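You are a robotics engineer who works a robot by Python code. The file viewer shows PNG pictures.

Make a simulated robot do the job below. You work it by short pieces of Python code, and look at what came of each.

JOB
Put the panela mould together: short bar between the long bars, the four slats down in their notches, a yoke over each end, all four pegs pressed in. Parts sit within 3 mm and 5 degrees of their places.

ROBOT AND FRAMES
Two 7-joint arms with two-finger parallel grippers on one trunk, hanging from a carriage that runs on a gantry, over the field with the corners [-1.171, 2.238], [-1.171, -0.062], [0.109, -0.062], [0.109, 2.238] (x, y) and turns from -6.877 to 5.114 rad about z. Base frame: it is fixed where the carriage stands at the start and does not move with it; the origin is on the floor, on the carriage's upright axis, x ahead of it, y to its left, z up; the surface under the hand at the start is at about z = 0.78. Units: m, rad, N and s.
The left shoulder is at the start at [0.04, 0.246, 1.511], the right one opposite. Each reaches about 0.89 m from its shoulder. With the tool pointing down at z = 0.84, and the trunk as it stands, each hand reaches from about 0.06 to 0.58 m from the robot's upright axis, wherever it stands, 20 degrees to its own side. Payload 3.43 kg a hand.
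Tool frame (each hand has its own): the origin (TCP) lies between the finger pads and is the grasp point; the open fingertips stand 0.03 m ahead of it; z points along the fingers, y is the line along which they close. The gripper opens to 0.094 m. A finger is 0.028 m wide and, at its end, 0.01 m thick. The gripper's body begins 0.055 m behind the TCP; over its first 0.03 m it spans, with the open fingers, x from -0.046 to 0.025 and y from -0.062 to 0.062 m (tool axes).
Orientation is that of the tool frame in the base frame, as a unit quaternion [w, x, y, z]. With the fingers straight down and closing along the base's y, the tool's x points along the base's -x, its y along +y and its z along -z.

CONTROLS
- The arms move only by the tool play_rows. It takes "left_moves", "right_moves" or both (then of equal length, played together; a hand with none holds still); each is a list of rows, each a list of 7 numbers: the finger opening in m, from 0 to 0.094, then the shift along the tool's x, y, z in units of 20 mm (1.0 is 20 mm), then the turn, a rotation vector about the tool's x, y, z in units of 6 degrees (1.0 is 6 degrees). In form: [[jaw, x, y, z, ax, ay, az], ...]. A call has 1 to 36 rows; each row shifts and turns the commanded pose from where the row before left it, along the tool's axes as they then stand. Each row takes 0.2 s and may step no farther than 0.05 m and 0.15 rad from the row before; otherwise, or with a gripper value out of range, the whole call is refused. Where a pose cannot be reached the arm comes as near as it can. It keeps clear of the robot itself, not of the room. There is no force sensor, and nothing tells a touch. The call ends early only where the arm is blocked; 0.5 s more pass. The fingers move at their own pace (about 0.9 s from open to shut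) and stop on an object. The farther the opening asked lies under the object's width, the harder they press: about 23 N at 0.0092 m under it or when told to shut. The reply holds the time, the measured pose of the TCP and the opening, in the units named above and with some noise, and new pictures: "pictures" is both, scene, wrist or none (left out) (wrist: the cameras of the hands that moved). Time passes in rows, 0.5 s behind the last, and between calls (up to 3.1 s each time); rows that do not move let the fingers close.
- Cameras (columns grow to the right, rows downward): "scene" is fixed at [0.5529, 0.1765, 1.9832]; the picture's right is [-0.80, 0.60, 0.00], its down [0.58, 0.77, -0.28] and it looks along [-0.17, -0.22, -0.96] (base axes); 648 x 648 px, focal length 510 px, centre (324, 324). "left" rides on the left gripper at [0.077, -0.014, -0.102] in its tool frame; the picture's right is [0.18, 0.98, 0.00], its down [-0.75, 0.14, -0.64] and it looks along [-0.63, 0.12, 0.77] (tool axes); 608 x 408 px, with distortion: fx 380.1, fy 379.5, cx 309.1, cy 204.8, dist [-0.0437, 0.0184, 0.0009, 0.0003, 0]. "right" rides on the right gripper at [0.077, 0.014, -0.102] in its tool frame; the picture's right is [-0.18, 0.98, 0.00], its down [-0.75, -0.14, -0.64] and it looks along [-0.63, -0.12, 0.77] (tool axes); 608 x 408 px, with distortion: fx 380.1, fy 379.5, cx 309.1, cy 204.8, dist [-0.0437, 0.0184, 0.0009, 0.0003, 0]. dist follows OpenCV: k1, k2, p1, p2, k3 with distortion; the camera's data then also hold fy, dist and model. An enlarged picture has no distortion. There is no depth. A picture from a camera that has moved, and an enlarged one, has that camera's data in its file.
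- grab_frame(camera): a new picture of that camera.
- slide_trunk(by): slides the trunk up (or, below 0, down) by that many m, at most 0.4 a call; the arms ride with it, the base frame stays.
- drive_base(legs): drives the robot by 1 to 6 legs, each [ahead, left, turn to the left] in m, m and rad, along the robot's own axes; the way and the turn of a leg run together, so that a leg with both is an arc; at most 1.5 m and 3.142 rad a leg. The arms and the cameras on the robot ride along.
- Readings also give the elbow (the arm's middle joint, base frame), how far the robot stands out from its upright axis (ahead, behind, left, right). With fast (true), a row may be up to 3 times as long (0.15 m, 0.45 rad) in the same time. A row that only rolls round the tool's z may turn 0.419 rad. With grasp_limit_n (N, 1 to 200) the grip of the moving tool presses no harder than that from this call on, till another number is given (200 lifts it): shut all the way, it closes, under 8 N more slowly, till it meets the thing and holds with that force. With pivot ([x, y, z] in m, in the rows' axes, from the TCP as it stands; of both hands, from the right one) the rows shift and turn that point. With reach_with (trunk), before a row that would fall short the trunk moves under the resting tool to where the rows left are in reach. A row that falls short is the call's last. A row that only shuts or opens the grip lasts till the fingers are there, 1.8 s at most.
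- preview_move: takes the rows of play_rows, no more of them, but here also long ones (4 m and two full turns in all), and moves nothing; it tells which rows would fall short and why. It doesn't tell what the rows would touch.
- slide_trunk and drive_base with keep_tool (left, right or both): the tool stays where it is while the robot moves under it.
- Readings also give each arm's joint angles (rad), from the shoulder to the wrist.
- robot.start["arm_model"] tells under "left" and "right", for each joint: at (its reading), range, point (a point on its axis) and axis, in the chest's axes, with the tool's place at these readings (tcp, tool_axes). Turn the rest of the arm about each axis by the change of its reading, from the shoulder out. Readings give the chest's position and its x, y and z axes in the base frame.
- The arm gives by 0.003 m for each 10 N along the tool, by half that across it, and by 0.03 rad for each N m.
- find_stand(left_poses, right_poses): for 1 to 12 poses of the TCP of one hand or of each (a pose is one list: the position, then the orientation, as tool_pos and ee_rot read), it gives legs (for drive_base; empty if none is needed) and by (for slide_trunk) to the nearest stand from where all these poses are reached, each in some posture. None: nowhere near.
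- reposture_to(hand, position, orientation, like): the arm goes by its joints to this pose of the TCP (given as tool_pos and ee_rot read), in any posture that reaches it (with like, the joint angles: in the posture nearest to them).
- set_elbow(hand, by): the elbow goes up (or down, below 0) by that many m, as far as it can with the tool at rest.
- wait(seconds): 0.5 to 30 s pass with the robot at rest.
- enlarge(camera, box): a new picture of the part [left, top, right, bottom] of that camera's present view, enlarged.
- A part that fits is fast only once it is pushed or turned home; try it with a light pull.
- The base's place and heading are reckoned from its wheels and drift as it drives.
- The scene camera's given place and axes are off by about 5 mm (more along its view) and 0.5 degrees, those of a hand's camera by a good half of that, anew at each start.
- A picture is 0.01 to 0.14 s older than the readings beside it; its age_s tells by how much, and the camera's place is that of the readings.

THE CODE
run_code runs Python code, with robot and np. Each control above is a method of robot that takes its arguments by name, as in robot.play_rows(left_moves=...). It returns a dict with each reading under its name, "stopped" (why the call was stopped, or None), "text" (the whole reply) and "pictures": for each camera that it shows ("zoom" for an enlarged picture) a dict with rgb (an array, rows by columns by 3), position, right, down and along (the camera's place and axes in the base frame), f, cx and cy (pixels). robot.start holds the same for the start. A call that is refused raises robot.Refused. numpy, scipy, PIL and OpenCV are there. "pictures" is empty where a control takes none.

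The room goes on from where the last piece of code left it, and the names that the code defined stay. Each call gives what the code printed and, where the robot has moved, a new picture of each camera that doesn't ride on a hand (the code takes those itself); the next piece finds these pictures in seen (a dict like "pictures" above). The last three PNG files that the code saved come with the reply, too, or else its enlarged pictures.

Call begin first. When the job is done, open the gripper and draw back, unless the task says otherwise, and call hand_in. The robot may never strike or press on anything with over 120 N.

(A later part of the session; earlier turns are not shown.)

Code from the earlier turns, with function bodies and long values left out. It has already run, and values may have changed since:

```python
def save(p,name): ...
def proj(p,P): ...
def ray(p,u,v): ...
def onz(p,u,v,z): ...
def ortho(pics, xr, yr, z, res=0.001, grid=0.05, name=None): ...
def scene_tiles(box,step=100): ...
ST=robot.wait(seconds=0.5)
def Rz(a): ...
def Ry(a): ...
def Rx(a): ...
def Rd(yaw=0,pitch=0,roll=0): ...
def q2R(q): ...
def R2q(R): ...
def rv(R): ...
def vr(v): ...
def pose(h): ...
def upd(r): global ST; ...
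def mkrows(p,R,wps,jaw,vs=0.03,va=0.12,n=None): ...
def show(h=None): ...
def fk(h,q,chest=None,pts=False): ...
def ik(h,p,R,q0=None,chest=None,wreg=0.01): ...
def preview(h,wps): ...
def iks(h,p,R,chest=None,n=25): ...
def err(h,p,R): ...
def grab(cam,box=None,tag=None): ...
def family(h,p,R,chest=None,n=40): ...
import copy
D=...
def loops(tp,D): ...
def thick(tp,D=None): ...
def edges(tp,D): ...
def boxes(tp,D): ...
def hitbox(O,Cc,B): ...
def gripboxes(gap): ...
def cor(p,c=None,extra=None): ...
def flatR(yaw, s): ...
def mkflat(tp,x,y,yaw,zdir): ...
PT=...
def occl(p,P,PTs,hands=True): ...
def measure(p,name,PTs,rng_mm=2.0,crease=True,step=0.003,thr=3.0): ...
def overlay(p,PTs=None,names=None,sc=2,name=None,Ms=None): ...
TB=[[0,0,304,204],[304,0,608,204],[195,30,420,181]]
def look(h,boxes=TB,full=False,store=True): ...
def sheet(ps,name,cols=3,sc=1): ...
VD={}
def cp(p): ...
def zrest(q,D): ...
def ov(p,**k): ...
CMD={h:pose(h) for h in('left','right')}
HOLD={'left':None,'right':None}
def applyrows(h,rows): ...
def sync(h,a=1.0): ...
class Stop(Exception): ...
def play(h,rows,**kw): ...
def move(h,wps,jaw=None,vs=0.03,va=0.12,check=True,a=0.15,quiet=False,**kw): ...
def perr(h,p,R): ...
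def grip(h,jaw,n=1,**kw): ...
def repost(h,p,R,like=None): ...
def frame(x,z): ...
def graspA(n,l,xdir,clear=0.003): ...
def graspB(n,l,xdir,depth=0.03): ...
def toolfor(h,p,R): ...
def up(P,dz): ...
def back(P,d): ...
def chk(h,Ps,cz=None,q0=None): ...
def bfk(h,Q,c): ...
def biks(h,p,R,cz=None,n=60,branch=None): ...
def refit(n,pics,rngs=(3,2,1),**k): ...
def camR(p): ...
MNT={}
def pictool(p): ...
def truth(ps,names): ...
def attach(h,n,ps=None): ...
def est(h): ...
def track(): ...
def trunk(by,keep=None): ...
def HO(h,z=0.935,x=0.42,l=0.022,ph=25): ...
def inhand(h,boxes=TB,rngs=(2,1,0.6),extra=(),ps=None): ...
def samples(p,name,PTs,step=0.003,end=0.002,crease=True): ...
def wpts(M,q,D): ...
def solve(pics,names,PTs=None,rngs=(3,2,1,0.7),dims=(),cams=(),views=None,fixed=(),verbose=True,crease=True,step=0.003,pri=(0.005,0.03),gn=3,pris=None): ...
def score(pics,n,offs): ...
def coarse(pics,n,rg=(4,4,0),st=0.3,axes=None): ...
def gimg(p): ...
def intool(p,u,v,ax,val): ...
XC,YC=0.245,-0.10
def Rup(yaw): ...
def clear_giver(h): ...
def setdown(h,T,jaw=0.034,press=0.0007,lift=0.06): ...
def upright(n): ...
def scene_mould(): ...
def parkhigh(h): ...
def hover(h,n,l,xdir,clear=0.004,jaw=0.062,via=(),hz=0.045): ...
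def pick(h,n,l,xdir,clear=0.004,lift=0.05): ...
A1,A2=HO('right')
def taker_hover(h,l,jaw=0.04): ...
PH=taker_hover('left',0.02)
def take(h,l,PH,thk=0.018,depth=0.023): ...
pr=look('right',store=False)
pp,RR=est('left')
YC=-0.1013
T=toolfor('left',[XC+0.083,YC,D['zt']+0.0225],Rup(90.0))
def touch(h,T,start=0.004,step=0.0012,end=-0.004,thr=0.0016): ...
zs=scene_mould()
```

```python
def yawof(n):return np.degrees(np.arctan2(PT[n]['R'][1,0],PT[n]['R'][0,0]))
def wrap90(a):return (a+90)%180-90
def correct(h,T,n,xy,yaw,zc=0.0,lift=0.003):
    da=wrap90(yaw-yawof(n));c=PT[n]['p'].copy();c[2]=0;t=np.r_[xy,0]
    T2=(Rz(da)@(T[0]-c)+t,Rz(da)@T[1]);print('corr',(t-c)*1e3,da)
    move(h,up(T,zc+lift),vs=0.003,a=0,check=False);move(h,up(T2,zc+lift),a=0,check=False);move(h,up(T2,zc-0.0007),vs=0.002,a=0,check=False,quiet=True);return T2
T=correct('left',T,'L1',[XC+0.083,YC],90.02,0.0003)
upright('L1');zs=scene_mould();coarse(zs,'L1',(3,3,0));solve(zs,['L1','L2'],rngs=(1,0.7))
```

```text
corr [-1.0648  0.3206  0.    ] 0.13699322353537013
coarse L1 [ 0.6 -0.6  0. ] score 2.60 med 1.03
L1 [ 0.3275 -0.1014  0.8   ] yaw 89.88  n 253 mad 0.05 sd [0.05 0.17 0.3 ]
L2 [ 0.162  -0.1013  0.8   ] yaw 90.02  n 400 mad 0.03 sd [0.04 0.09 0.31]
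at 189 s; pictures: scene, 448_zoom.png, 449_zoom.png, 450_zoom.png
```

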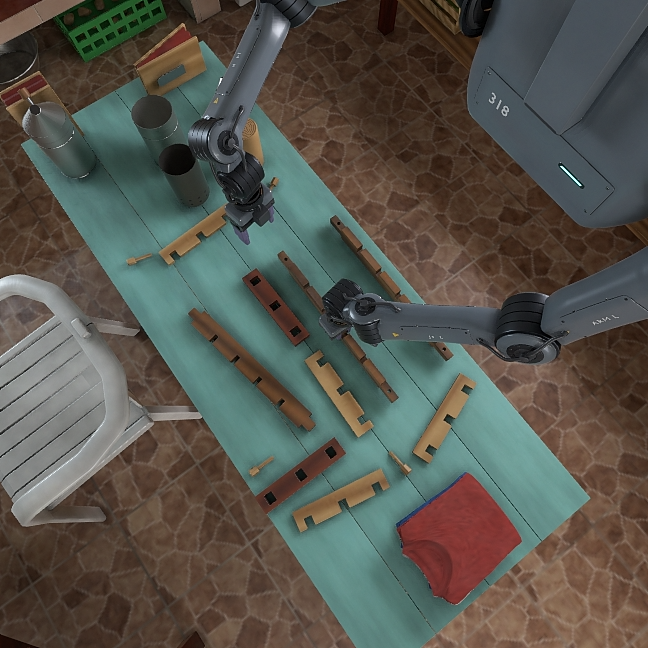

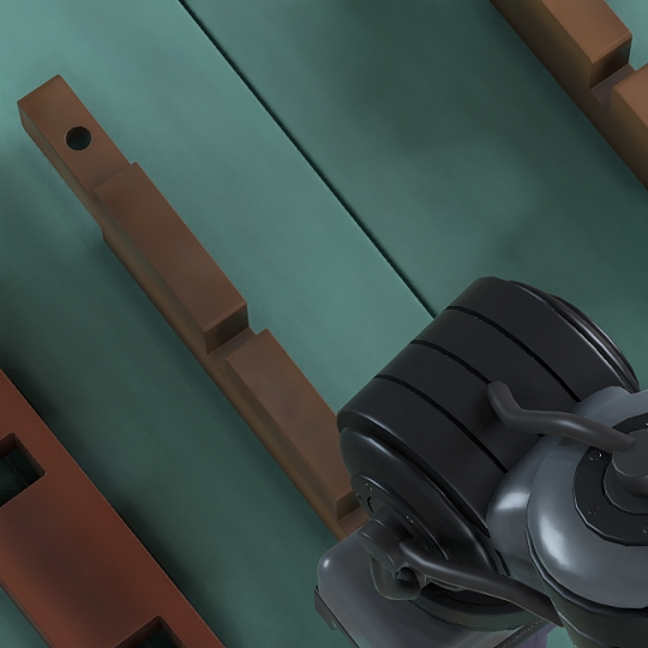

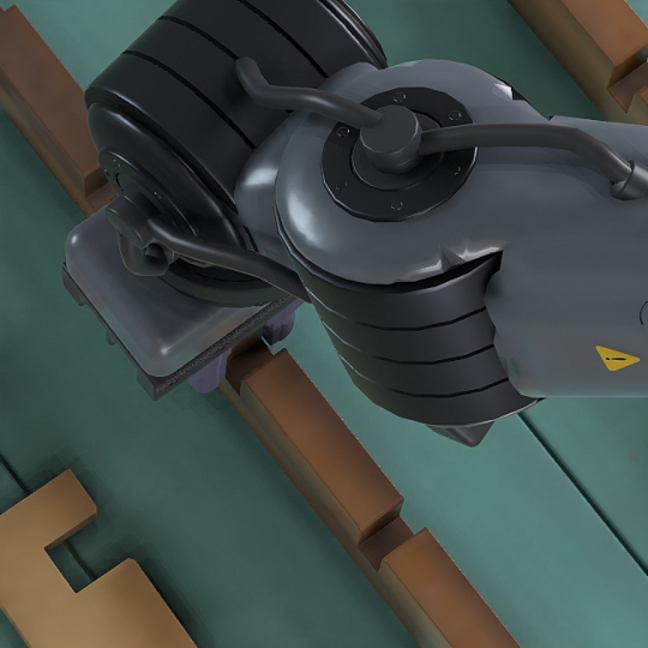

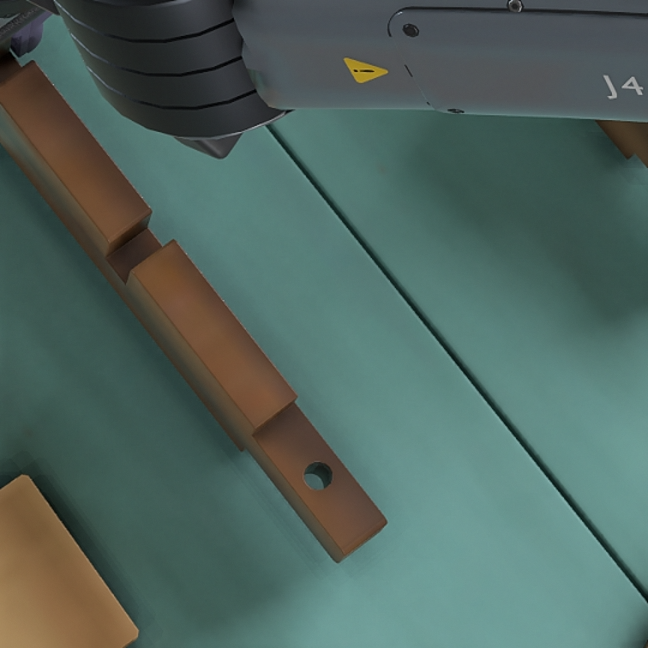

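```python
def release(h,jaw=0.034,lift=0.07):
    grip(h,jaw);n=HOLD[h][0];HOLD[h]=None;move(h,up(CMD[h],lift),vs=0.015,check=False)
sv=copy.deepcopy(PT['L1']);release('left');PT['L1']=sv
move('left',[([0.34,0.1,0.94],Rd(-80)),([0.38,0.34,0.97],Rd(-70))]);parkhigh('left')
zs=scene_mould();solve(zs,['L1','L2'],rngs=(1,0.7))
move('right',[([0.45,-0.25,0.95],Rd(100)),([0.50,-0.19,0.99],Rd(100))]);show('right')
repost('right',[0.50,-0.19,0.985],Rd(100),[0.3,0.0,-0.1,1.35,-0.4,-1.65,-1.2]);show('right')
trunk(-0.10)
hover('right','S',0.022,(0,-1))
```

```text
!! move err left [-0.9  0.1  2.9] 0.007181349977050428
L1 [ 0.3275 -0.1014  0.8   ] yaw 89.88  n 790 mad 0.06 sd [0.03 0.1  0.26]
L2 [ 0.162  -0.1013  0.8   ] yaw 90.02  n 943 mad 0.04 sd [0.03 0.07 0.23]
right [ 0.4991 -0.1913  0.9906] x [ 0.18  -0.984  0.001] z [-0.001 -0.002 -1.   ] gap 0.0654 q [0.852, 0.468, -1.134, 1.203, -1.37, -0.602, 0.349] elb [0.2844, -0.3717, 1.3085] chest z 1.5067
right [ 0.5004 -0.1895  0.9851] x [ 0.173 -0.985 -0.001] z [ 0.004  0.002 -1.   ] gap 0.0654 q [0.232, -0.037, 0.002, 1.393, -0.552, -1.634, -1.189] elb [0.1481, -0.2329, 1.1859] chest z 1.5069
left read-cmd [-0.9 -0.9  0.5]
right read-cmd [-1.8 -0.9 -2.1]
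trunk [0.001, -0.0002, 1.4089] 
right [ 0.5566 -0.161   0.8554] x [ 0.17  -0.985  0.001] z [-0.007 -0.002 -1.   ] gap 0.0625 q [0.457, -0.016, -0.145, 1.0, -0.422, -1.452, -1.189] elb [0.2199, -0.237, 1.1211] chest z 1.4088
coarse S [-0.7  0.5  0. ] score 3.07 med 0.84
S [ 0.5529 -0.1385  0.7865] yaw 99.97  n 149 mad 0.10 sd [0.07 0.11 1.76]
  shift mm [ 0.13  0.17 -0.06]
at 206 s; pictures: scene, a.png
```

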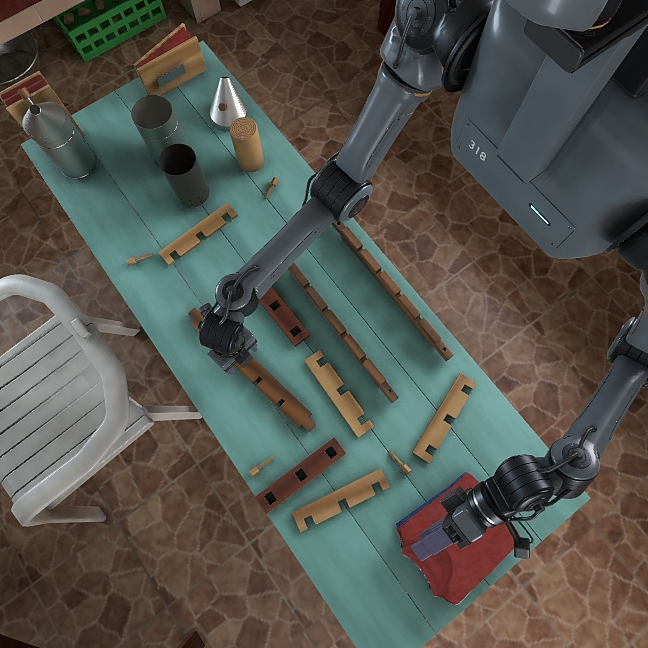

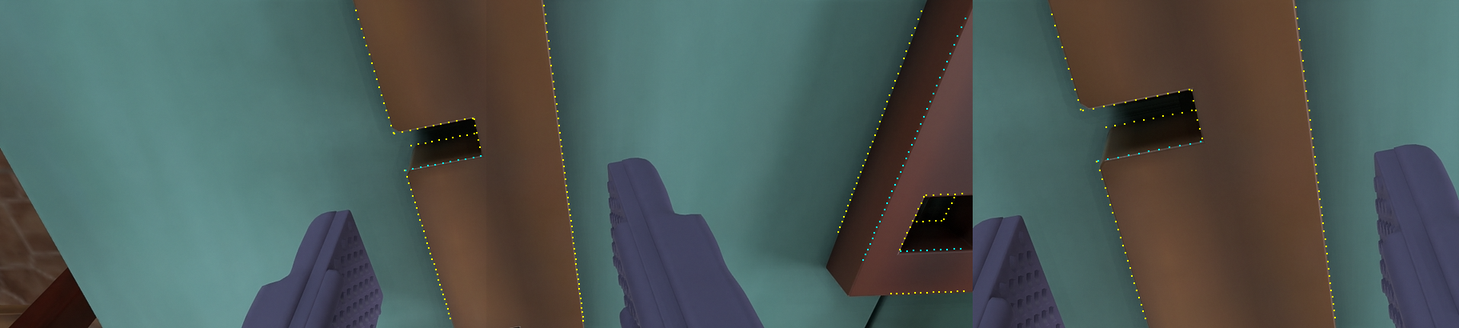

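```python
ps=pick('right','S',0.022,(0,-1),clear=0.005)
trunk(0.10)
A1,A2=HO('right')
move('right',[([0.48,-0.09,0.95],Rd(108)),A1],va=0.09);move('right',A2,va=0.09);show('right')
PH=taker_hover('left',0.02)
```

```text
at grasp (array([ 0.0812, -0.6501, -2.2223]), array([-2.0234,  6.9215, -2.6857]))
gap 0.0445
hold right S [-22.23  -0.03  25.36] [[-1.0, -0.0005, -0.0027], [0.0027, 0.0056, -1.0], [0.0005, -1.0, -0.0056]]
coarse S [ 0.5  1.1 -0. ] score 3.22 med 1.22
hold right S [-23.23  -0.7   25.36] [[-1.0, -0.0005, -0.0027], [0.0027, 0.0056, -1.0], [0.0005, -1.0, -0.0056]]
S [ 0.5533 -0.1388  0.8374] yaw 100.03 tilt X -0.01 Y 89.98 n 85 mad 0.03 sd [0.26 0.2  0.5  6.51 9.4  4.55]
  shift mm [-0.04 -0.62  1.55]
hold right S [-22.62  -0.54  23.81] [[-1.0, 0.0023, -0.0018], [0.0018, 0.0069, -1.0], [-0.0023, -1.0, -0.0069]]
gap 0.0445
left read-cmd [-0.54  0.96 -0.3 ]
right read-cmd [ 0.1666 -1.5396 -1.8367]
trunk [0.0001, 0.0009, 1.5067] 
right [ 0.4077 -0.0296  0.934 ] x [ 0.424 -0.905 -0.001] z [ 0.905  0.424 -0.001] gap 0.0445 q [0.0, 0.204, -1.072, 1.059, 0.74, 0.485, -1.045] elb [0.0522, -0.2866, 1.1702] chest z 1.5076
left [0.4107 0.0175 1.0079] x [-0.432  0.902  0.001] z [ 0.008  0.005 -1.   ] gap 0.0398 q [0.105, -0.14, -0.365, 1.557, -0.642, -1.733, -0.112] elb [0.1052, 0.1896, 1.1761] chest z 1.5074
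coarse S [-0.8 -1.5 -0. ] score 3.06 med 1.02
S [ 0.4186 -0.0002  0.9339] yaw 114.98 tilt X -0.14 Y -0.32 n 105 mad 0.04 sd [0.26 0.38 0.77 4.61 3.31 2.44]
  shift mm [-0.16  0.56 -1.01]
at 222 s; pictures: scene, a.png
```

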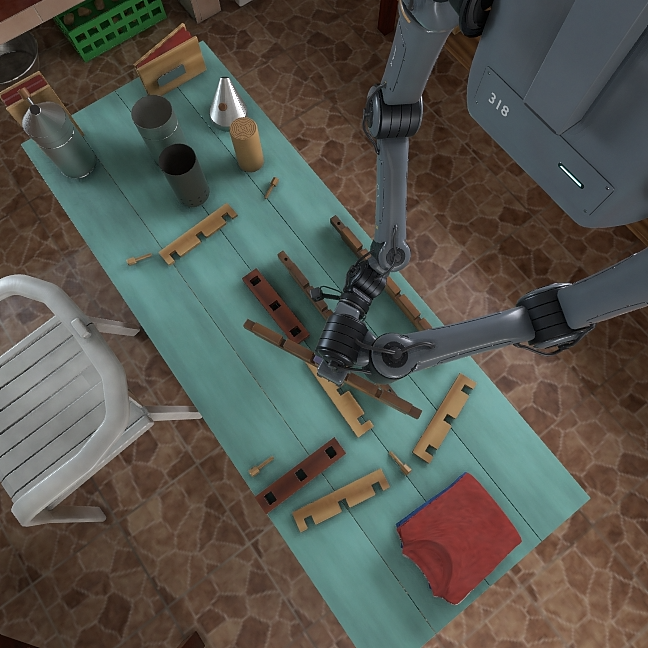

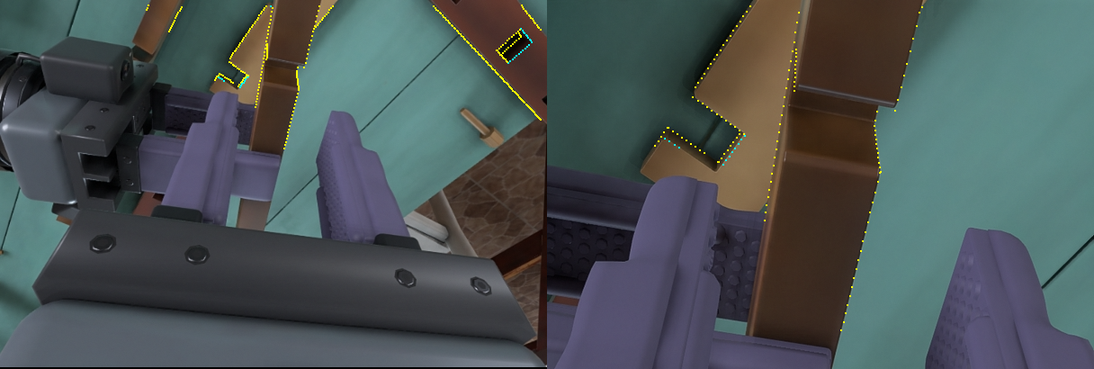

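```python
take('left',0.02,PH)
prS=look('right',TB[1:2],store=False);PTsnap=copy.deepcopy(PT)
HOLD['left']=('S',np.array([HOLD['left'][1][0],0,0.032]),np.diag([1.,-1,-1]));track()
clear_giver('right')
XC=0.24475;YC=-0.10135
T=toolfor('left',[XC,YC,D['zt']+0.0225],Rup(89.95));print(T)
move('left',[(np.array([0.33,-0.04,0.94]),T[1]),up(T,0.09),up(T,0.010)],va=0.08,vs=0.02);show('left')
dz=touch('left',T)
def scene_mould():
    return [grab('scene',b) for b in([270,205,370,305],[305,250,405,350],[360,260,460,360],[360,315,460,415])]
upright('S');zs=scene_mould();coarse(zs,'S',(3,3,0));solve(zs,['S','L1','L2'],rngs=(1,0.7))
sheet([ov(z) for z in zs],'b.png',4,0.6)
```

```text
(array([ 0.9336, -1.3011,  1.0117]), array([2.1629, 2.3071, 0.4829]))
gap 0.0178
hold left S [-19.44   0.08  29.79] [[1.0, -0.0012, 0.0002], [-0.0012, -1.0, -0.0018], [0.0002, 0.0018, -1.0]]
gap 0.0178
(array([ 0.2448, -0.0819,  0.832 ]), array([[ 0.0009,  1.    ,  0.    ],
       [ 1.    , -0.0009,  0.    ],
       [ 0.    ,  0.    , -1.    ]]))
left [ 0.2469 -0.0827  0.843 ] x [0. 1. 0.] z [-0.003  0.    -1.   ] gap 0.0178 q [0.18, -0.012, -1.117, 1.161, -0.466, -1.215, -0.019] elb [0.1143, 0.2144, 1.1737] chest z 1.5072
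touch [(4.0, 0.4), (2.8, 1.1), (1.6, 0.4), (0.4, -0.5), (-0.8, 0.6), (-2.0, 1.8)]
coarse S [ 1.2 -0.   0. ] score 2.33 med 1.10
S [ 0.246 -0.102  0.8  ] yaw 89.93  n 443 mad 0.07 sd [0.05 0.14 0.32]
L1 [ 0.3274 -0.1015  0.8   ] yaw 89.90  n 583 mad 0.12 sd [0.04 0.12 0.3 ]
L2 [ 0.162  -0.1012  0.8   ] yaw 90.02  n 320 mad 0.05 sd [0.06 0.13 0.33]
at 238 s; pictures: scene, b.png
```

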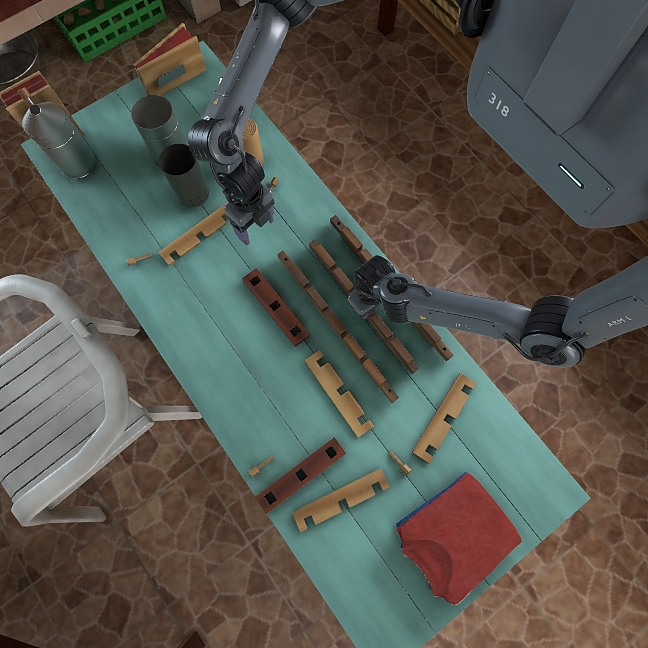

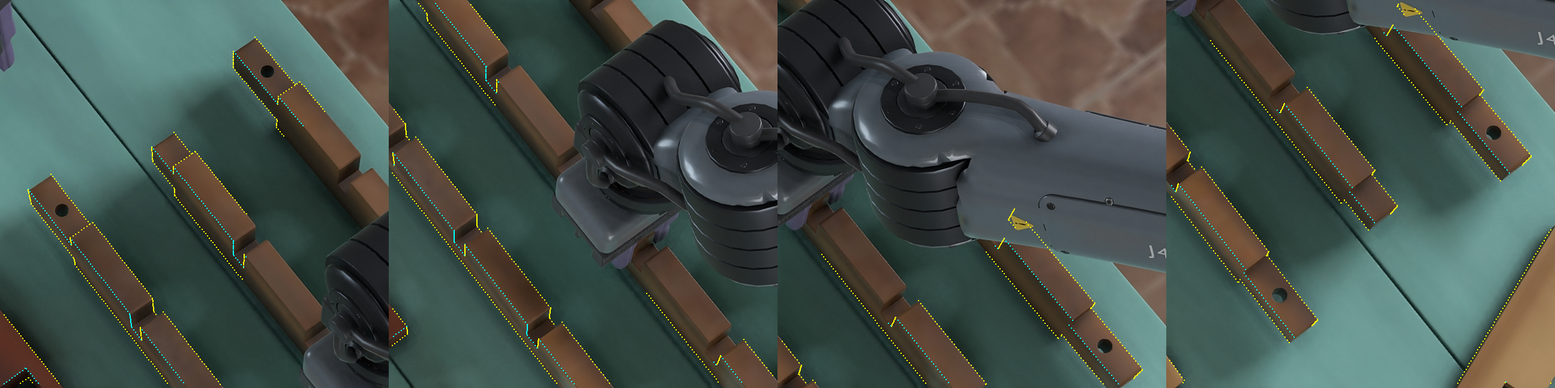

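```python
T=correct('left',T,'S',[XC+0.0002,YC],89.95,0.0)
upright('S');zs=scene_mould();coarse(zs,'S',(3,3,0));solve(zs,['S','L1','L2'],rngs=(1,0.7))
sheet([ov(z) for z in zs],'b.png',4,0.4)
```

```text
corr [-1.0029  0.6948  0.    ] 0.023556662589356847
coarse S [ 1.2 -0.6  0. ] score 2.32 med 1.09
S [ 0.2453 -0.1014  0.8   ] yaw 89.93  n 437 mad 0.07 sd [0.05 0.15 0.32]
L1 [ 0.3274 -0.1015  0.8   ] yaw 89.90  n 583 mad 0.12 sd [0.04 0.12 0.3 ]
L2 [ 0.162  -0.1012  0.8   ] yaw 90.02  n 318 mad 0.05 sd [0.06 0.13 0.33]
at 239 s; pictures: scene, b.png
```

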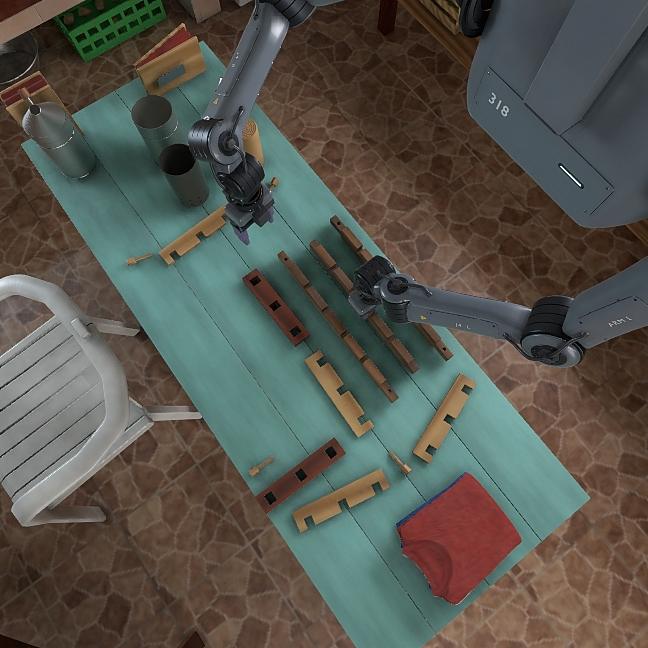

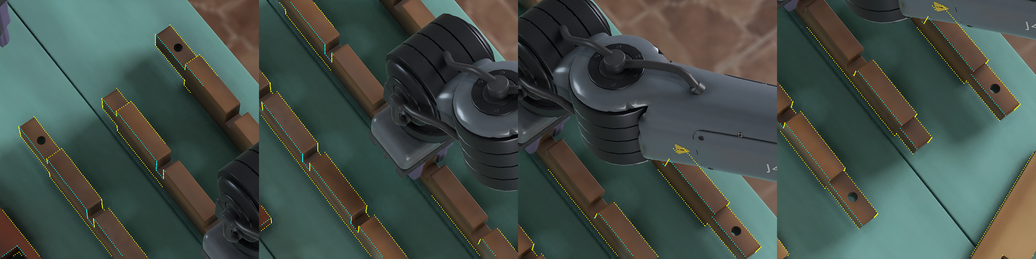

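```python
sv=copy.deepcopy(PT['S']);release('left');PT['S']=sv
move('left',([0.245,-0.0,0.93],Rd(-90)))
ps=look('left',store=False);P2=copy.deepcopy(PT);solve(ps,['S','L1','L2'],PTs=P2,rngs=(2,1,0.7),views=(0.002,0.003),fixed=['S'])
print(VD[ps[0]['vid']]*1e3)
move('left',([0.36,0.05,0.92],Rd(-90)))
hover('left','sA',0.0415,(0,1),clear=0.004,hz=0.05)
zs=scene_mould();solve(zs,['S','L1','L2'],rngs=(1,0.7))
```

```text
S [ 0.2453 -0.1014  0.8   ] yaw 89.93  n 196 mad 0.04 sd 
L1 [ 0.3272 -0.1011  0.8   ] yaw 89.86  n 129 mad 0.04 sd [0.4  0.54 3.16]
L2 [ 0.1621 -0.101   0.8   ] yaw 90.09  n 107 mad 0.03 sd [0.31 0.54 2.97]
[-0.335  -0.142   0.1596  0.0922 -0.5747 -1.0164]
left [0.4226 0.0744 0.8624] x [ 0.031  0.999 -0.007] z [-0.002 -0.007 -1.   ] gap 0.0618 q [0.295, 0.098, -0.602, 1.08, -0.709, -1.183, -0.367] elb [0.1632, 0.2641, 1.1905] chest z 1.5078
coarse sA [-0.3 -0.3  0. ] score 3.39 med 1.11
sA [0.4207 0.0339 0.7825] yaw 88.06  n 177 mad 0.05 sd [0.08 0.11 1.59]
  shift mm [ 0.08 -0.17  0.  ]
S [ 0.2452 -0.1015  0.8   ] yaw 89.93  n 1018 mad 0.11 sd [0.03 0.09 0.29]
L1 [ 0.3273 -0.1016  0.8   ] yaw 89.91  n 392 mad 0.11 sd [0.08 0.2  0.63]
L2 [ 0.162  -0.1012  0.8   ] yaw 90.02  n 881 mad 0.05 sd [0.03 0.09 0.26]
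at 245 s; pictures: scene, a.png
```

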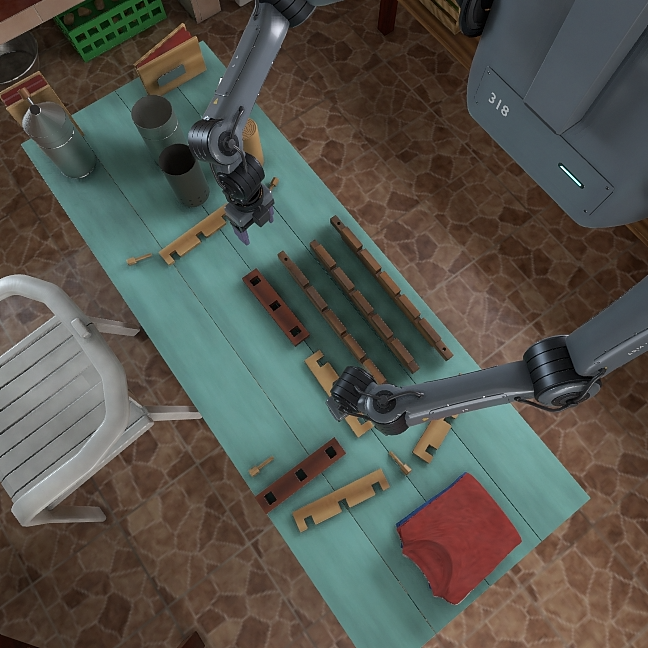

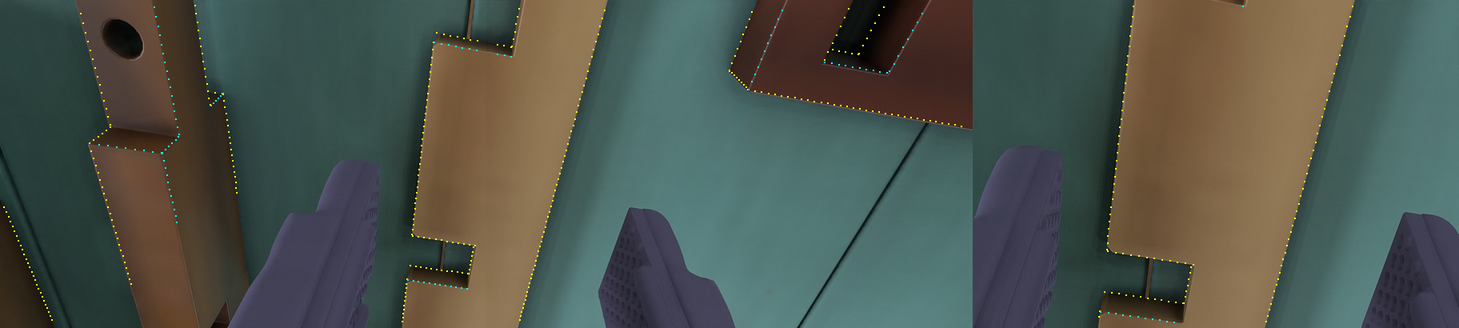

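```python
G=graspA('sA',0.0415,(0,1),0.0)
move('left',up(G,0.012))
dz=touch('left',G,start=0.006,step=0.001,end=-0.002,thr=0.002)
move('left',up(G,0.006),a=0,check=False)
save(grab('left',[150,30,470,245]),'a.png')
```

```text
touch [(6.0, 5.7)]
!! move err left [ 0.5251 -0.6482  5.6777] 0.014667494602835342
at 247 s; pictures: scene, a.png
```

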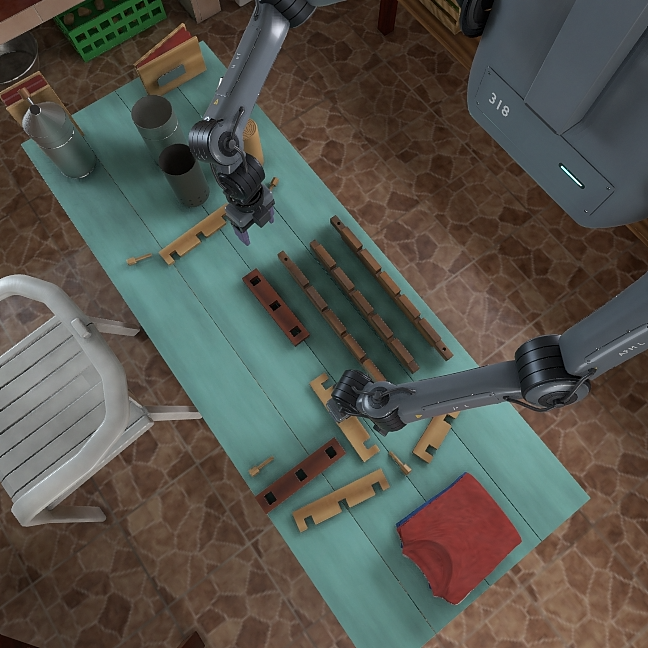

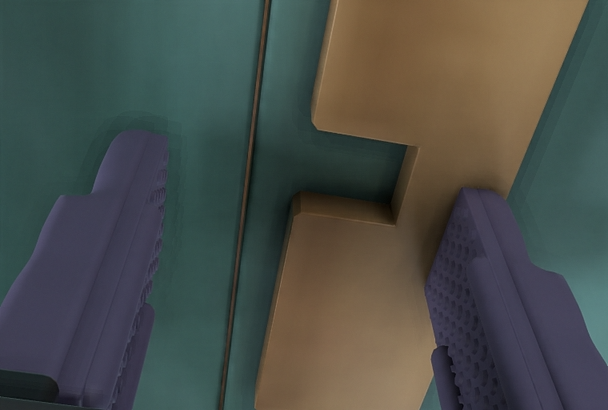

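```python
show('left')
move('left',up(G,0.06),vs=0.012,a=0);move('left',([0.40,0.30,0.96],Rd(-80)))
def scene_all(box=(100,150,500,550)):
    T=scene_tiles(list(box))
    for t in T:t['cam']='scene';t['st']={k:v for k,v in ST.items() if k not in('pictures','text')}
    return T
T1=scene_all();S1=grab('scene')
ortho([cor(S1)]+[cor(t) for t in T1],(0.1,0.75),(-0.65,0.45),0.787,0.001,0.05,'o.png');
overlay(S1,name='a.png')
```

```text
left [0.4226 0.0747 0.8192] x [ 0.031  1.    -0.003] z [ 0.014 -0.003 -1.   ] gap 0.0605 q [0.353, 0.077, -0.721, 0.885, -0.56, -1.025, -0.433] elb [0.1791, 0.2501, 1.1961] chest z 1.5086
at 251 s; pictures: scene, o.png, a.png
```

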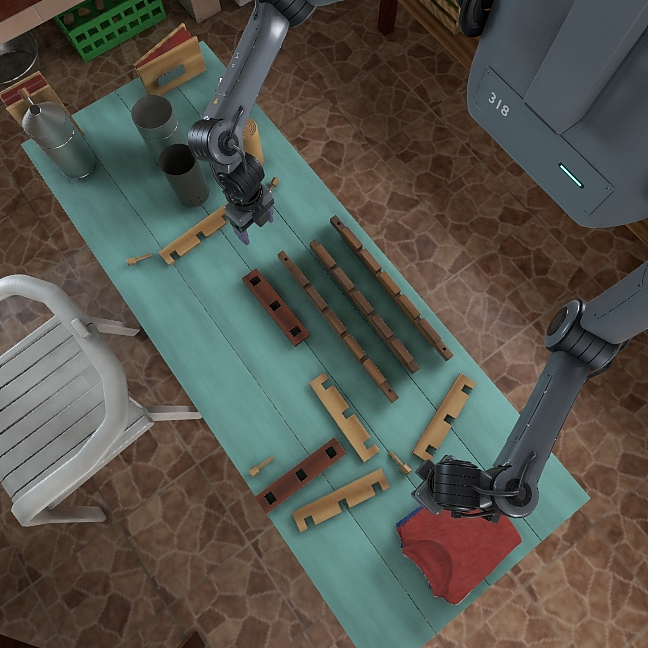

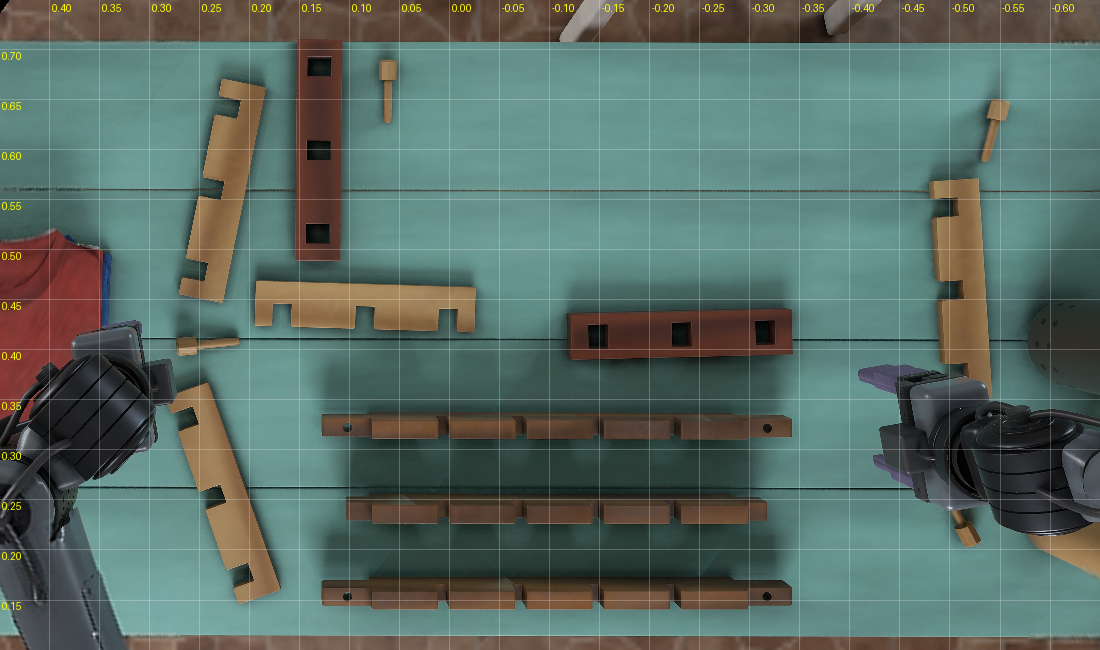

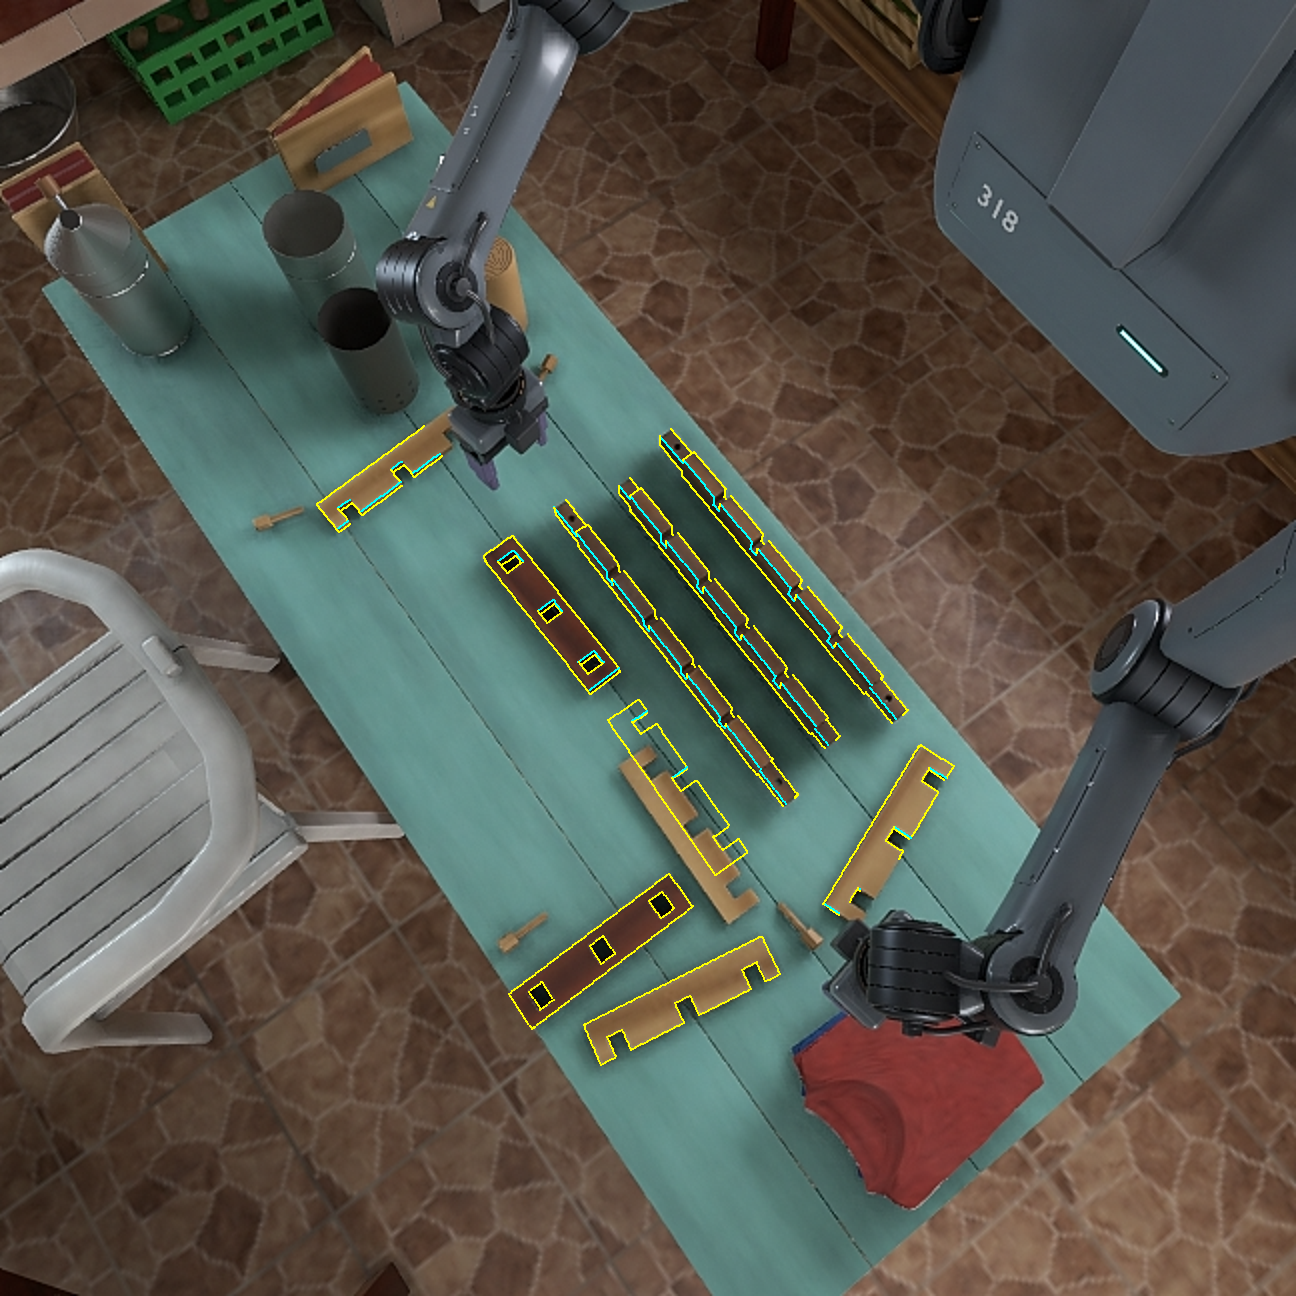

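```python
PT['sA']['p'][:2]=[0.443,0.085];coarse(T1,'sA',(5,0,5),st=0.5);solve(T1,['sA','Y2','sB','sC','Y1'],rngs=(2,1,0.7))
ZT=0.780  # table height as the fingertips feel it
def pick(h,n,l,xdir,zc=0.002,lift=0.05,feel=False):
    G=graspA(n,l,xdir,ZT-D['zt']);top=thick(PT[n]['tp'])
    move(h,up(G,top+0.008))
    ps=look(h,TB[2:],store=False);old=PT[n]['p'].copy();coarse(ps,n,(3,0,3));s=score(ps,n,np.zeros((1,3)))[0]
    if s<2.0 or np.linalg.norm(PT[n]['p']-old)>0.003:
        save(ps[0],'a.png');raise RuntimeError('part not where expected %.2f'%s)
    PT[n]['p']=(PT[n]['p']+old)/2;G=graspA(n,l,xdir,ZT-D['zt'])
    move(h,up(G,max(zc,0.004)),vs=0.005,a=0,check=False)
    if feel:touch(h,G,start=0.003,step=0.001,end=-0.003,thr=0.0018)
    move(h,up(G,zc),a=0,check=False);e=perr(h,*up(G,zc));print('at grasp',e)
    if e[0][2]>2.8:move(h,up(G,0.04),a=0);raise RuntimeError('touching something')
    g=grip(h,0.03);print('gap',g)
    if not 0.042<g<0.047:raise RuntimeError('bad grip')
    attach(h,n);nn,pr,Rr=HOLD[h];pr[1]=0;pr[2]=0.03+zc-top/2
    move(h,up(G,lift),vs=0.012);ps=look(h,store=False)
    p,R=pictool(ps[0]);PT[n].update(p=p+R@pr,R=R@Rr);coarse(ps,n,(2,0,2));attach(h,n,ps);inhand(h,ps=ps,rngs=(1,0.6));print('gap',ST[h+'_finger_gap'])
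    sheet([ov(p) for p in ps],'a.png',3,0.7);return ps
hover('left','sA',0.0415,(0,1),clear=0.004,hz=0.05,jaw=0.056,via=[([0.44,0.15,0.92],Rd(-92))])
```

```text
coarse sA [ 0.5 -0.   0. ] score 3.74 med 1.32
sA [0.4437 0.0853 0.7825] yaw 88.28  n 240 mad 0.20 sd [0.08 0.09 1.22]
Y2 [0.6    0.132  0.7865] yaw 179.49  n 312 mad 0.05 sd [0.08 0.05 0.8 ]
sB [0.2569 0.2274 0.7825] yaw 19.46  n 165 mad 0.03 sd [0.1  0.08 1.09]
sC [0.5597 0.2283 0.7825] yaw -11.39  n 222 mad 0.09 sd [0.09 0.06 0.89]
Y1 [ 0.4168 -0.2285  0.7865] yaw 91.37  n 342 mad 0.03 sd [0.06 0.09 0.84]
left [0.4453 0.1263 0.8623] x [ 0.034  0.999 -0.004] z [-0.001 -0.004 -1.   ] gap 0.0558 q [0.283, 0.12, -0.463, 1.063, -0.677, -1.192, -0.545] elb [0.1619, 0.2725, 1.1926] chest z 1.5073
coarse sA [-0.9 -0.6  0. ] score 3.49 med 1.20
sA [0.4429 0.0847 0.7825] yaw 88.29  n 173 mad 0.09 sd [0.08 0.11 1.7 ]
  shift mm [ 0.13 -0.06  0.  ]
at 253 s; pictures: scene, a.png
```

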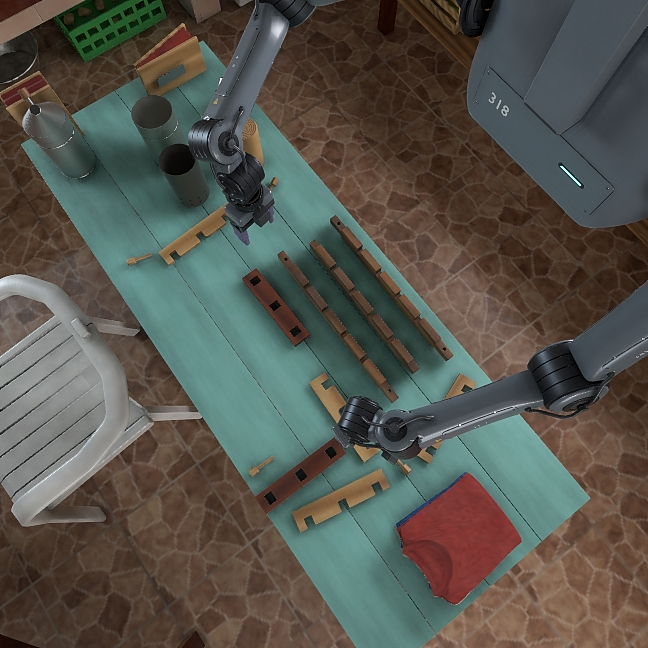

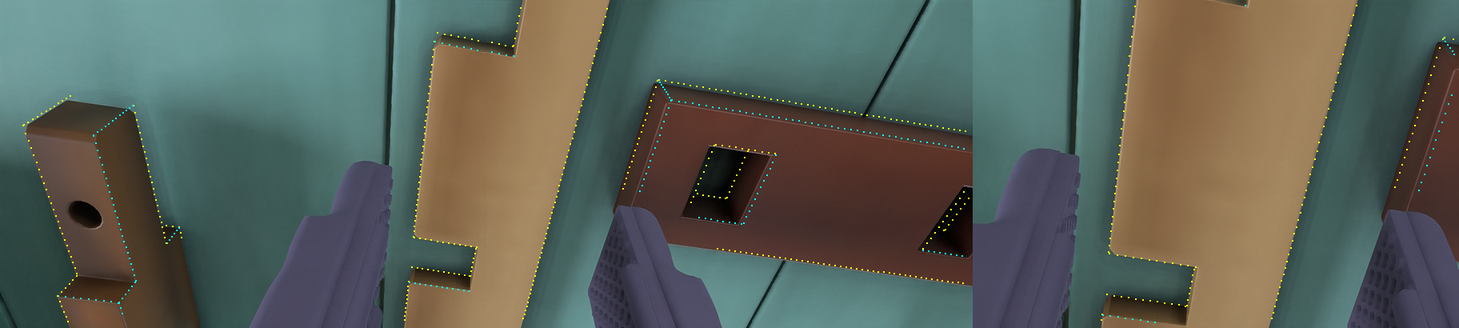

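```python
ps=pick('left','sA',0.0415,(0,1),zc=0.0015,feel=True)
```

```text
coarse sA [1.5 0.9 0. ] score 3.21 med 0.86
touch [(3.0, -1.0), (2.0, -0.5), (1.0, 0.4), (0.0, 1.0), (-1.0, 2.0)]
at grasp (array([ 0.8179, -1.7667,  1.2   ]), array([0.    , 0.    , 1.5869]))
gap 0.0441
hold left sA [-40.92  -0.33  29.4 ] [[1.0, 0.0, -0.0016], [0.0016, 0.0, 1.0], [0.0, -1.0, 0.0]]
coarse sA [-0.2  0.4 -0. ] score 2.81 med 1.18
hold left sA [-40.52  -0.2   26.5 ] [[1.0, -0.0, -0.0016], [0.0016, -0.0, 1.0], [0.0, -1.0, 0.0]]
sA [0.4438 0.0859 0.8321] yaw 88.10 tilt X -0.17 Y 89.78 n 84 mad 0.03 sd [0.38 0.18 0.64 7.79 9.15 5.24]
  shift mm [ 0.25 -0.54 -1.61]
hold left sA [-41.06   0.07  28.11] [[1.0, 0.0031, -0.0047], [0.0047, -0.0007, 1.0], [0.0031, -1.0, -0.0007]]
gap 0.044
at 260 s; pictures: scene, a.png
```

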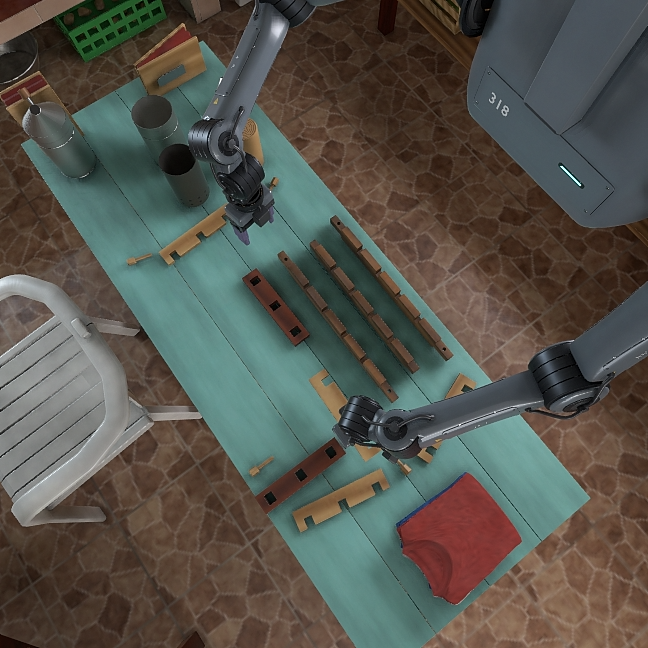

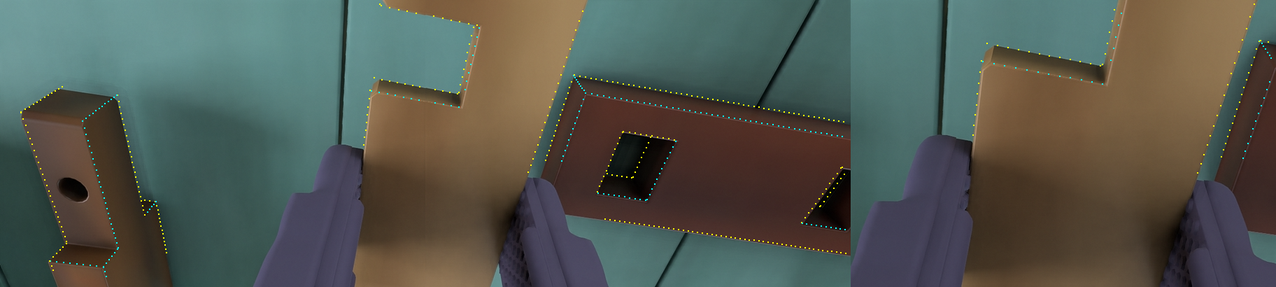

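```python
def down_posture(h,p,R):
    o=biks(h,p,R,None,60);o=[x for x in o if abs(x[1][2])<0.7 and abs(x[1][4])<0.9];print('like',o[0]);repost(h,p,R,o[0][1]);show(h)
down_posture('right',[0.40,-0.33,0.97],Rd(65))
A1,A2=HO('left',l=0.0415)
move('left',[up(CMD['left'],0.05),A1],va=0.10);move('left',A2,va=0.10);show('left')
PH=taker_hover('right',0.0415,jaw=0.034)
```

```text
like (0.37, array([-0.07, -0.01,  0.22,  1.71,  0.03, -1.64, -1.38]), array([ 0.05, -0.25,  1.17]))
right [ 0.4    -0.33    0.9707] x [-0.421 -0.907 -0.006] z [ 0.001  0.006 -1.   ] gap 0.0659 q [-0.066, -0.03, 0.26, 1.709, -0.087, -1.639, -1.309] elb [0.0463, -0.2428, 1.1677] chest z 1.5068
left [0.4168 0.0479 0.9363] x [0.422 0.907 0.   ] z [ 0.907 -0.422  0.   ] gap 0.044 q [0.126, 0.258, -1.332, 0.998, 0.962, 0.353, -0.826] elb [0.0888, 0.3038, 1.1744] chest z 1.5068
!! move err right [ 2.017   0.4331 -2.3225] 0.008075546312778454
right [ 0.4085 -0.0387  1.0045] x [-0.428 -0.904  0.002] z [ 0.002 -0.003 -1.   ] gap 0.0337 q [0.086, -0.026, -0.557, 1.628, 0.134, -1.717, -0.705] elb [0.0943, -0.2214, 1.1711] chest z 1.5068
coarse sA [-1.4 -1.1 -0. ] score 3.80 med 1.21
sA [ 0.4228 -0.0026  0.9348] yaw 64.76 tilt X 0.34 Y -0.26 n 121 mad 0.03 sd [0.41 0.79 0.88 4.71 2.98 1.75]
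  shift mm [-0.   -0.07 -0.54]
at 271 s; pictures: scene, a.png
```

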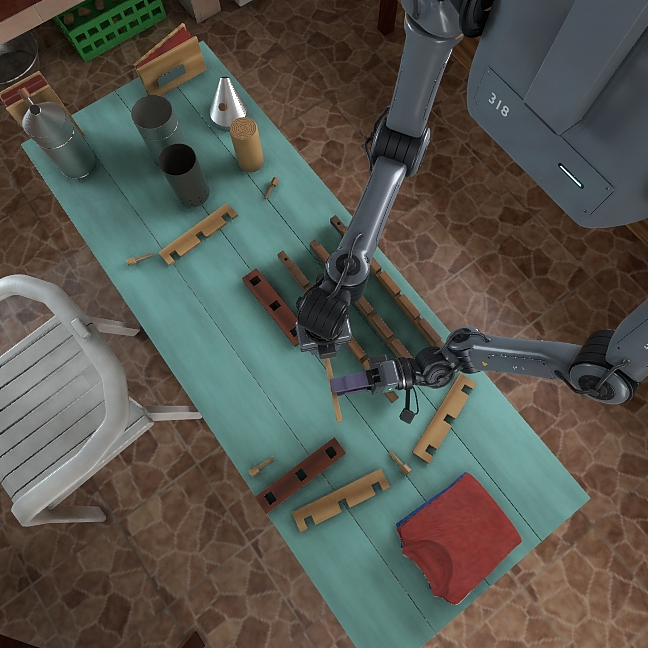

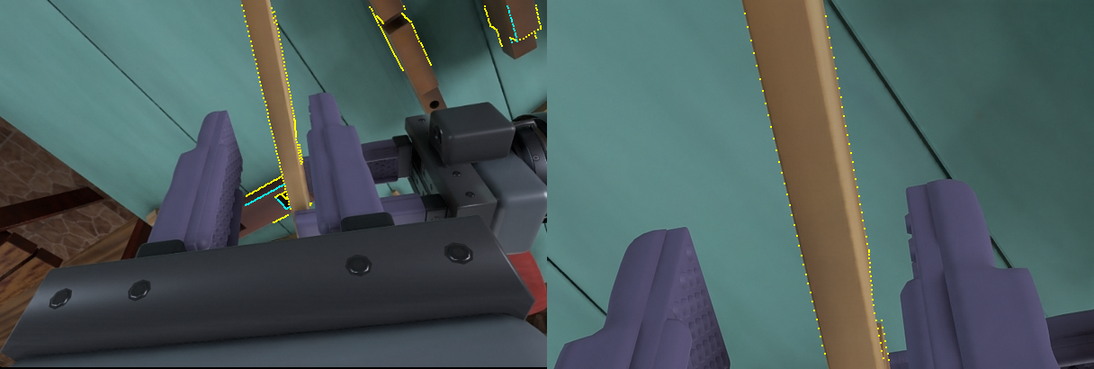

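```python
take('right',0.0415,PH,thk=0.010,depth=0.022)
def rel_by_other(h):
    g='right' if h=='left' else 'left';n=HOLD[h][0];track()
    pr=look(g,store=False);coarse(pr,n,(3,3,3),st=0.6);refit(n,pr,rngs=(1,0.7),pri=(0.003,0.02))
    pp,RR=est(h);rel=RR.T@(PT[n]['p']-pp);print('rel by other cam',rel*1e3,(RR.T@PT[n]['R']).round(4).tolist())
    Rr=np.round(HOLD[h][2]);HOLD[h]=(n,np.array([rel[0],0,rel[2]]),Rr);track();return pr
pr=rel_by_other('right')
def slot(k):
    P=np.array([PT[n]['p']+PT[n]['R'][:,0]*np.sign(PT[n]['R'][1,0])*k*D['bp'] for n in('L2','S','L1')])
    o=P[:,0]-np.array([-1,0,1])*D['sp'];d=P[2]-P[0]
    return np.array([(o.max()+o.min())/2,(P[:,1].mean()+P[1,1])/2,P[1,2]]),np.degrees(np.arctan2(d[1],d[0])),o
def place_pose(h,p,yaw,xdir):
    for a in(0,180):
        T=toolfor(h,p,Rz(yaw+a))
        if T[1][:2,0]@np.array(xdir)>0:return T
def observer(h,tgt,az,el=30,dist=0.32,uv=(304,75)):
    # camera at azimuth az (deg) and elevation el from tgt, tgt seen near pixel uv
    a,e=np.radians(az),np.radians(el);v=-np.array([np.cos(a)*np.cos(e),np.sin(a)*np.cos(e),np.sin(e)]);C=np.array(tgt)-v*dist
    m,B=MNT[h];d=B@np.array([(uv[0]-309)/380,(uv[1]-205)/380,1]);d/=np.linalg.norm(d)
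    R=frame([0,0,-1],v)@frame([1,0,0],d).T
    return C-R@m,R
sp,syaw,o=slot(-1.5);print(sp,syaw,o)
O=observer('left',sp+[0,0,0.03],90);print(O)
p,R=CMD['left'];move('left',[(p-R[:,2]*0.02+[0,0,0.01],R),([0.32,0.22,0.97],R),([0.27,0.20,0.97],O[1])],jaw=0.094);show('left')
T=place_pose('right',sp,syaw,(-1,0));print(T)
move('right',[(np.array([0.30,-0.17,0.95]),Rd(30)),up(T,0.09),up(T,0.052)]);show('right')
move('left',O);show('left')
a=grab('left');b=grab('right');sheet([ov(a),ov(b)],'a.png',2,1.2)
```

```text
(array([ 0.8017,  0.6056, -2.243 ]), array([-4.1409,  3.8475, -1.4309]))
gap 0.0093
hold right sA [-41.88   0.03  29.75] [[-1.0, -0.0058, 0.006], [-0.0058, 1.0, 0.0045], [-0.006, 0.0045, -1.0]]
gap 0.0093
coarse sA [ 3.7  0.9 -0.6] score 3.42 med 1.36
sA [ 0.4277 -0.0027  0.9344] yaw 64.56 tilt X 0.36 Y 0.08 n 184 mad 0.06 sd [ 0.26  0.36  0.09  6.06 12.74  7.12]
  shift mm [ 0.66 -0.81  0.14]
rel by other cam [-43.8188  -3.9607  30.1783] [[-1.0, -0.0021, 0.0057], [-0.0021, 1.0, -0.0042], [-0.0057, -0.0042, -1.0]]
[ 0.2446 -0.214   0.8   ] -0.1285694258990195 [0.2451 0.2451 0.2442]
(array([ 0.253 , -0.0611,  0.9594]), array([[ 0.    ,  0.9983, -0.0581],
       [ 0.7746, -0.0367, -0.6313],
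       [-0.6324, -0.045 , -0.7733]]))
left [0.2702 0.1993 0.9708] x [-0.006  0.776 -0.63 ] z [-0.056 -0.629 -0.775] gap 0.0939 q [0.482, 1.098, -1.361, 1.85, -0.621, 0.037, 0.379] elb [0.1309, 0.5332, 1.3493] chest z 1.5078
(array([ 0.2008, -0.2139,  0.8302]), array([[-1.    ,  0.0022,  0.    ],
       [ 0.0022,  1.    ,  0.    ],
       [ 0.    ,  0.    , -1.    ]]))
!! move err right [-1.0131 -0.2363 -3.3006] 0.006004936680130772
right [ 0.1998 -0.2141  0.8789] x [-1.     0.002 -0.   ] z [-0.    -0.006 -1.   ] gap 0.0092 q [-0.606, -0.093, -0.108, 1.854, 0.433, -1.225, -0.37] elb [-0.1239, -0.2091, 1.2123] chest z 1.5068
left [ 0.2523 -0.0631  0.9597] x [-0.005  0.776 -0.631] z [-0.057 -0.63  -0.775] gap 0.0939 q [0.483, 0.485, -1.419, 1.724, -0.627, -0.422, 0.562] elb [0.1883, 0.3779, 1.2312] chest z 1.5064
at 285 s; pictures: scene, a.png
```

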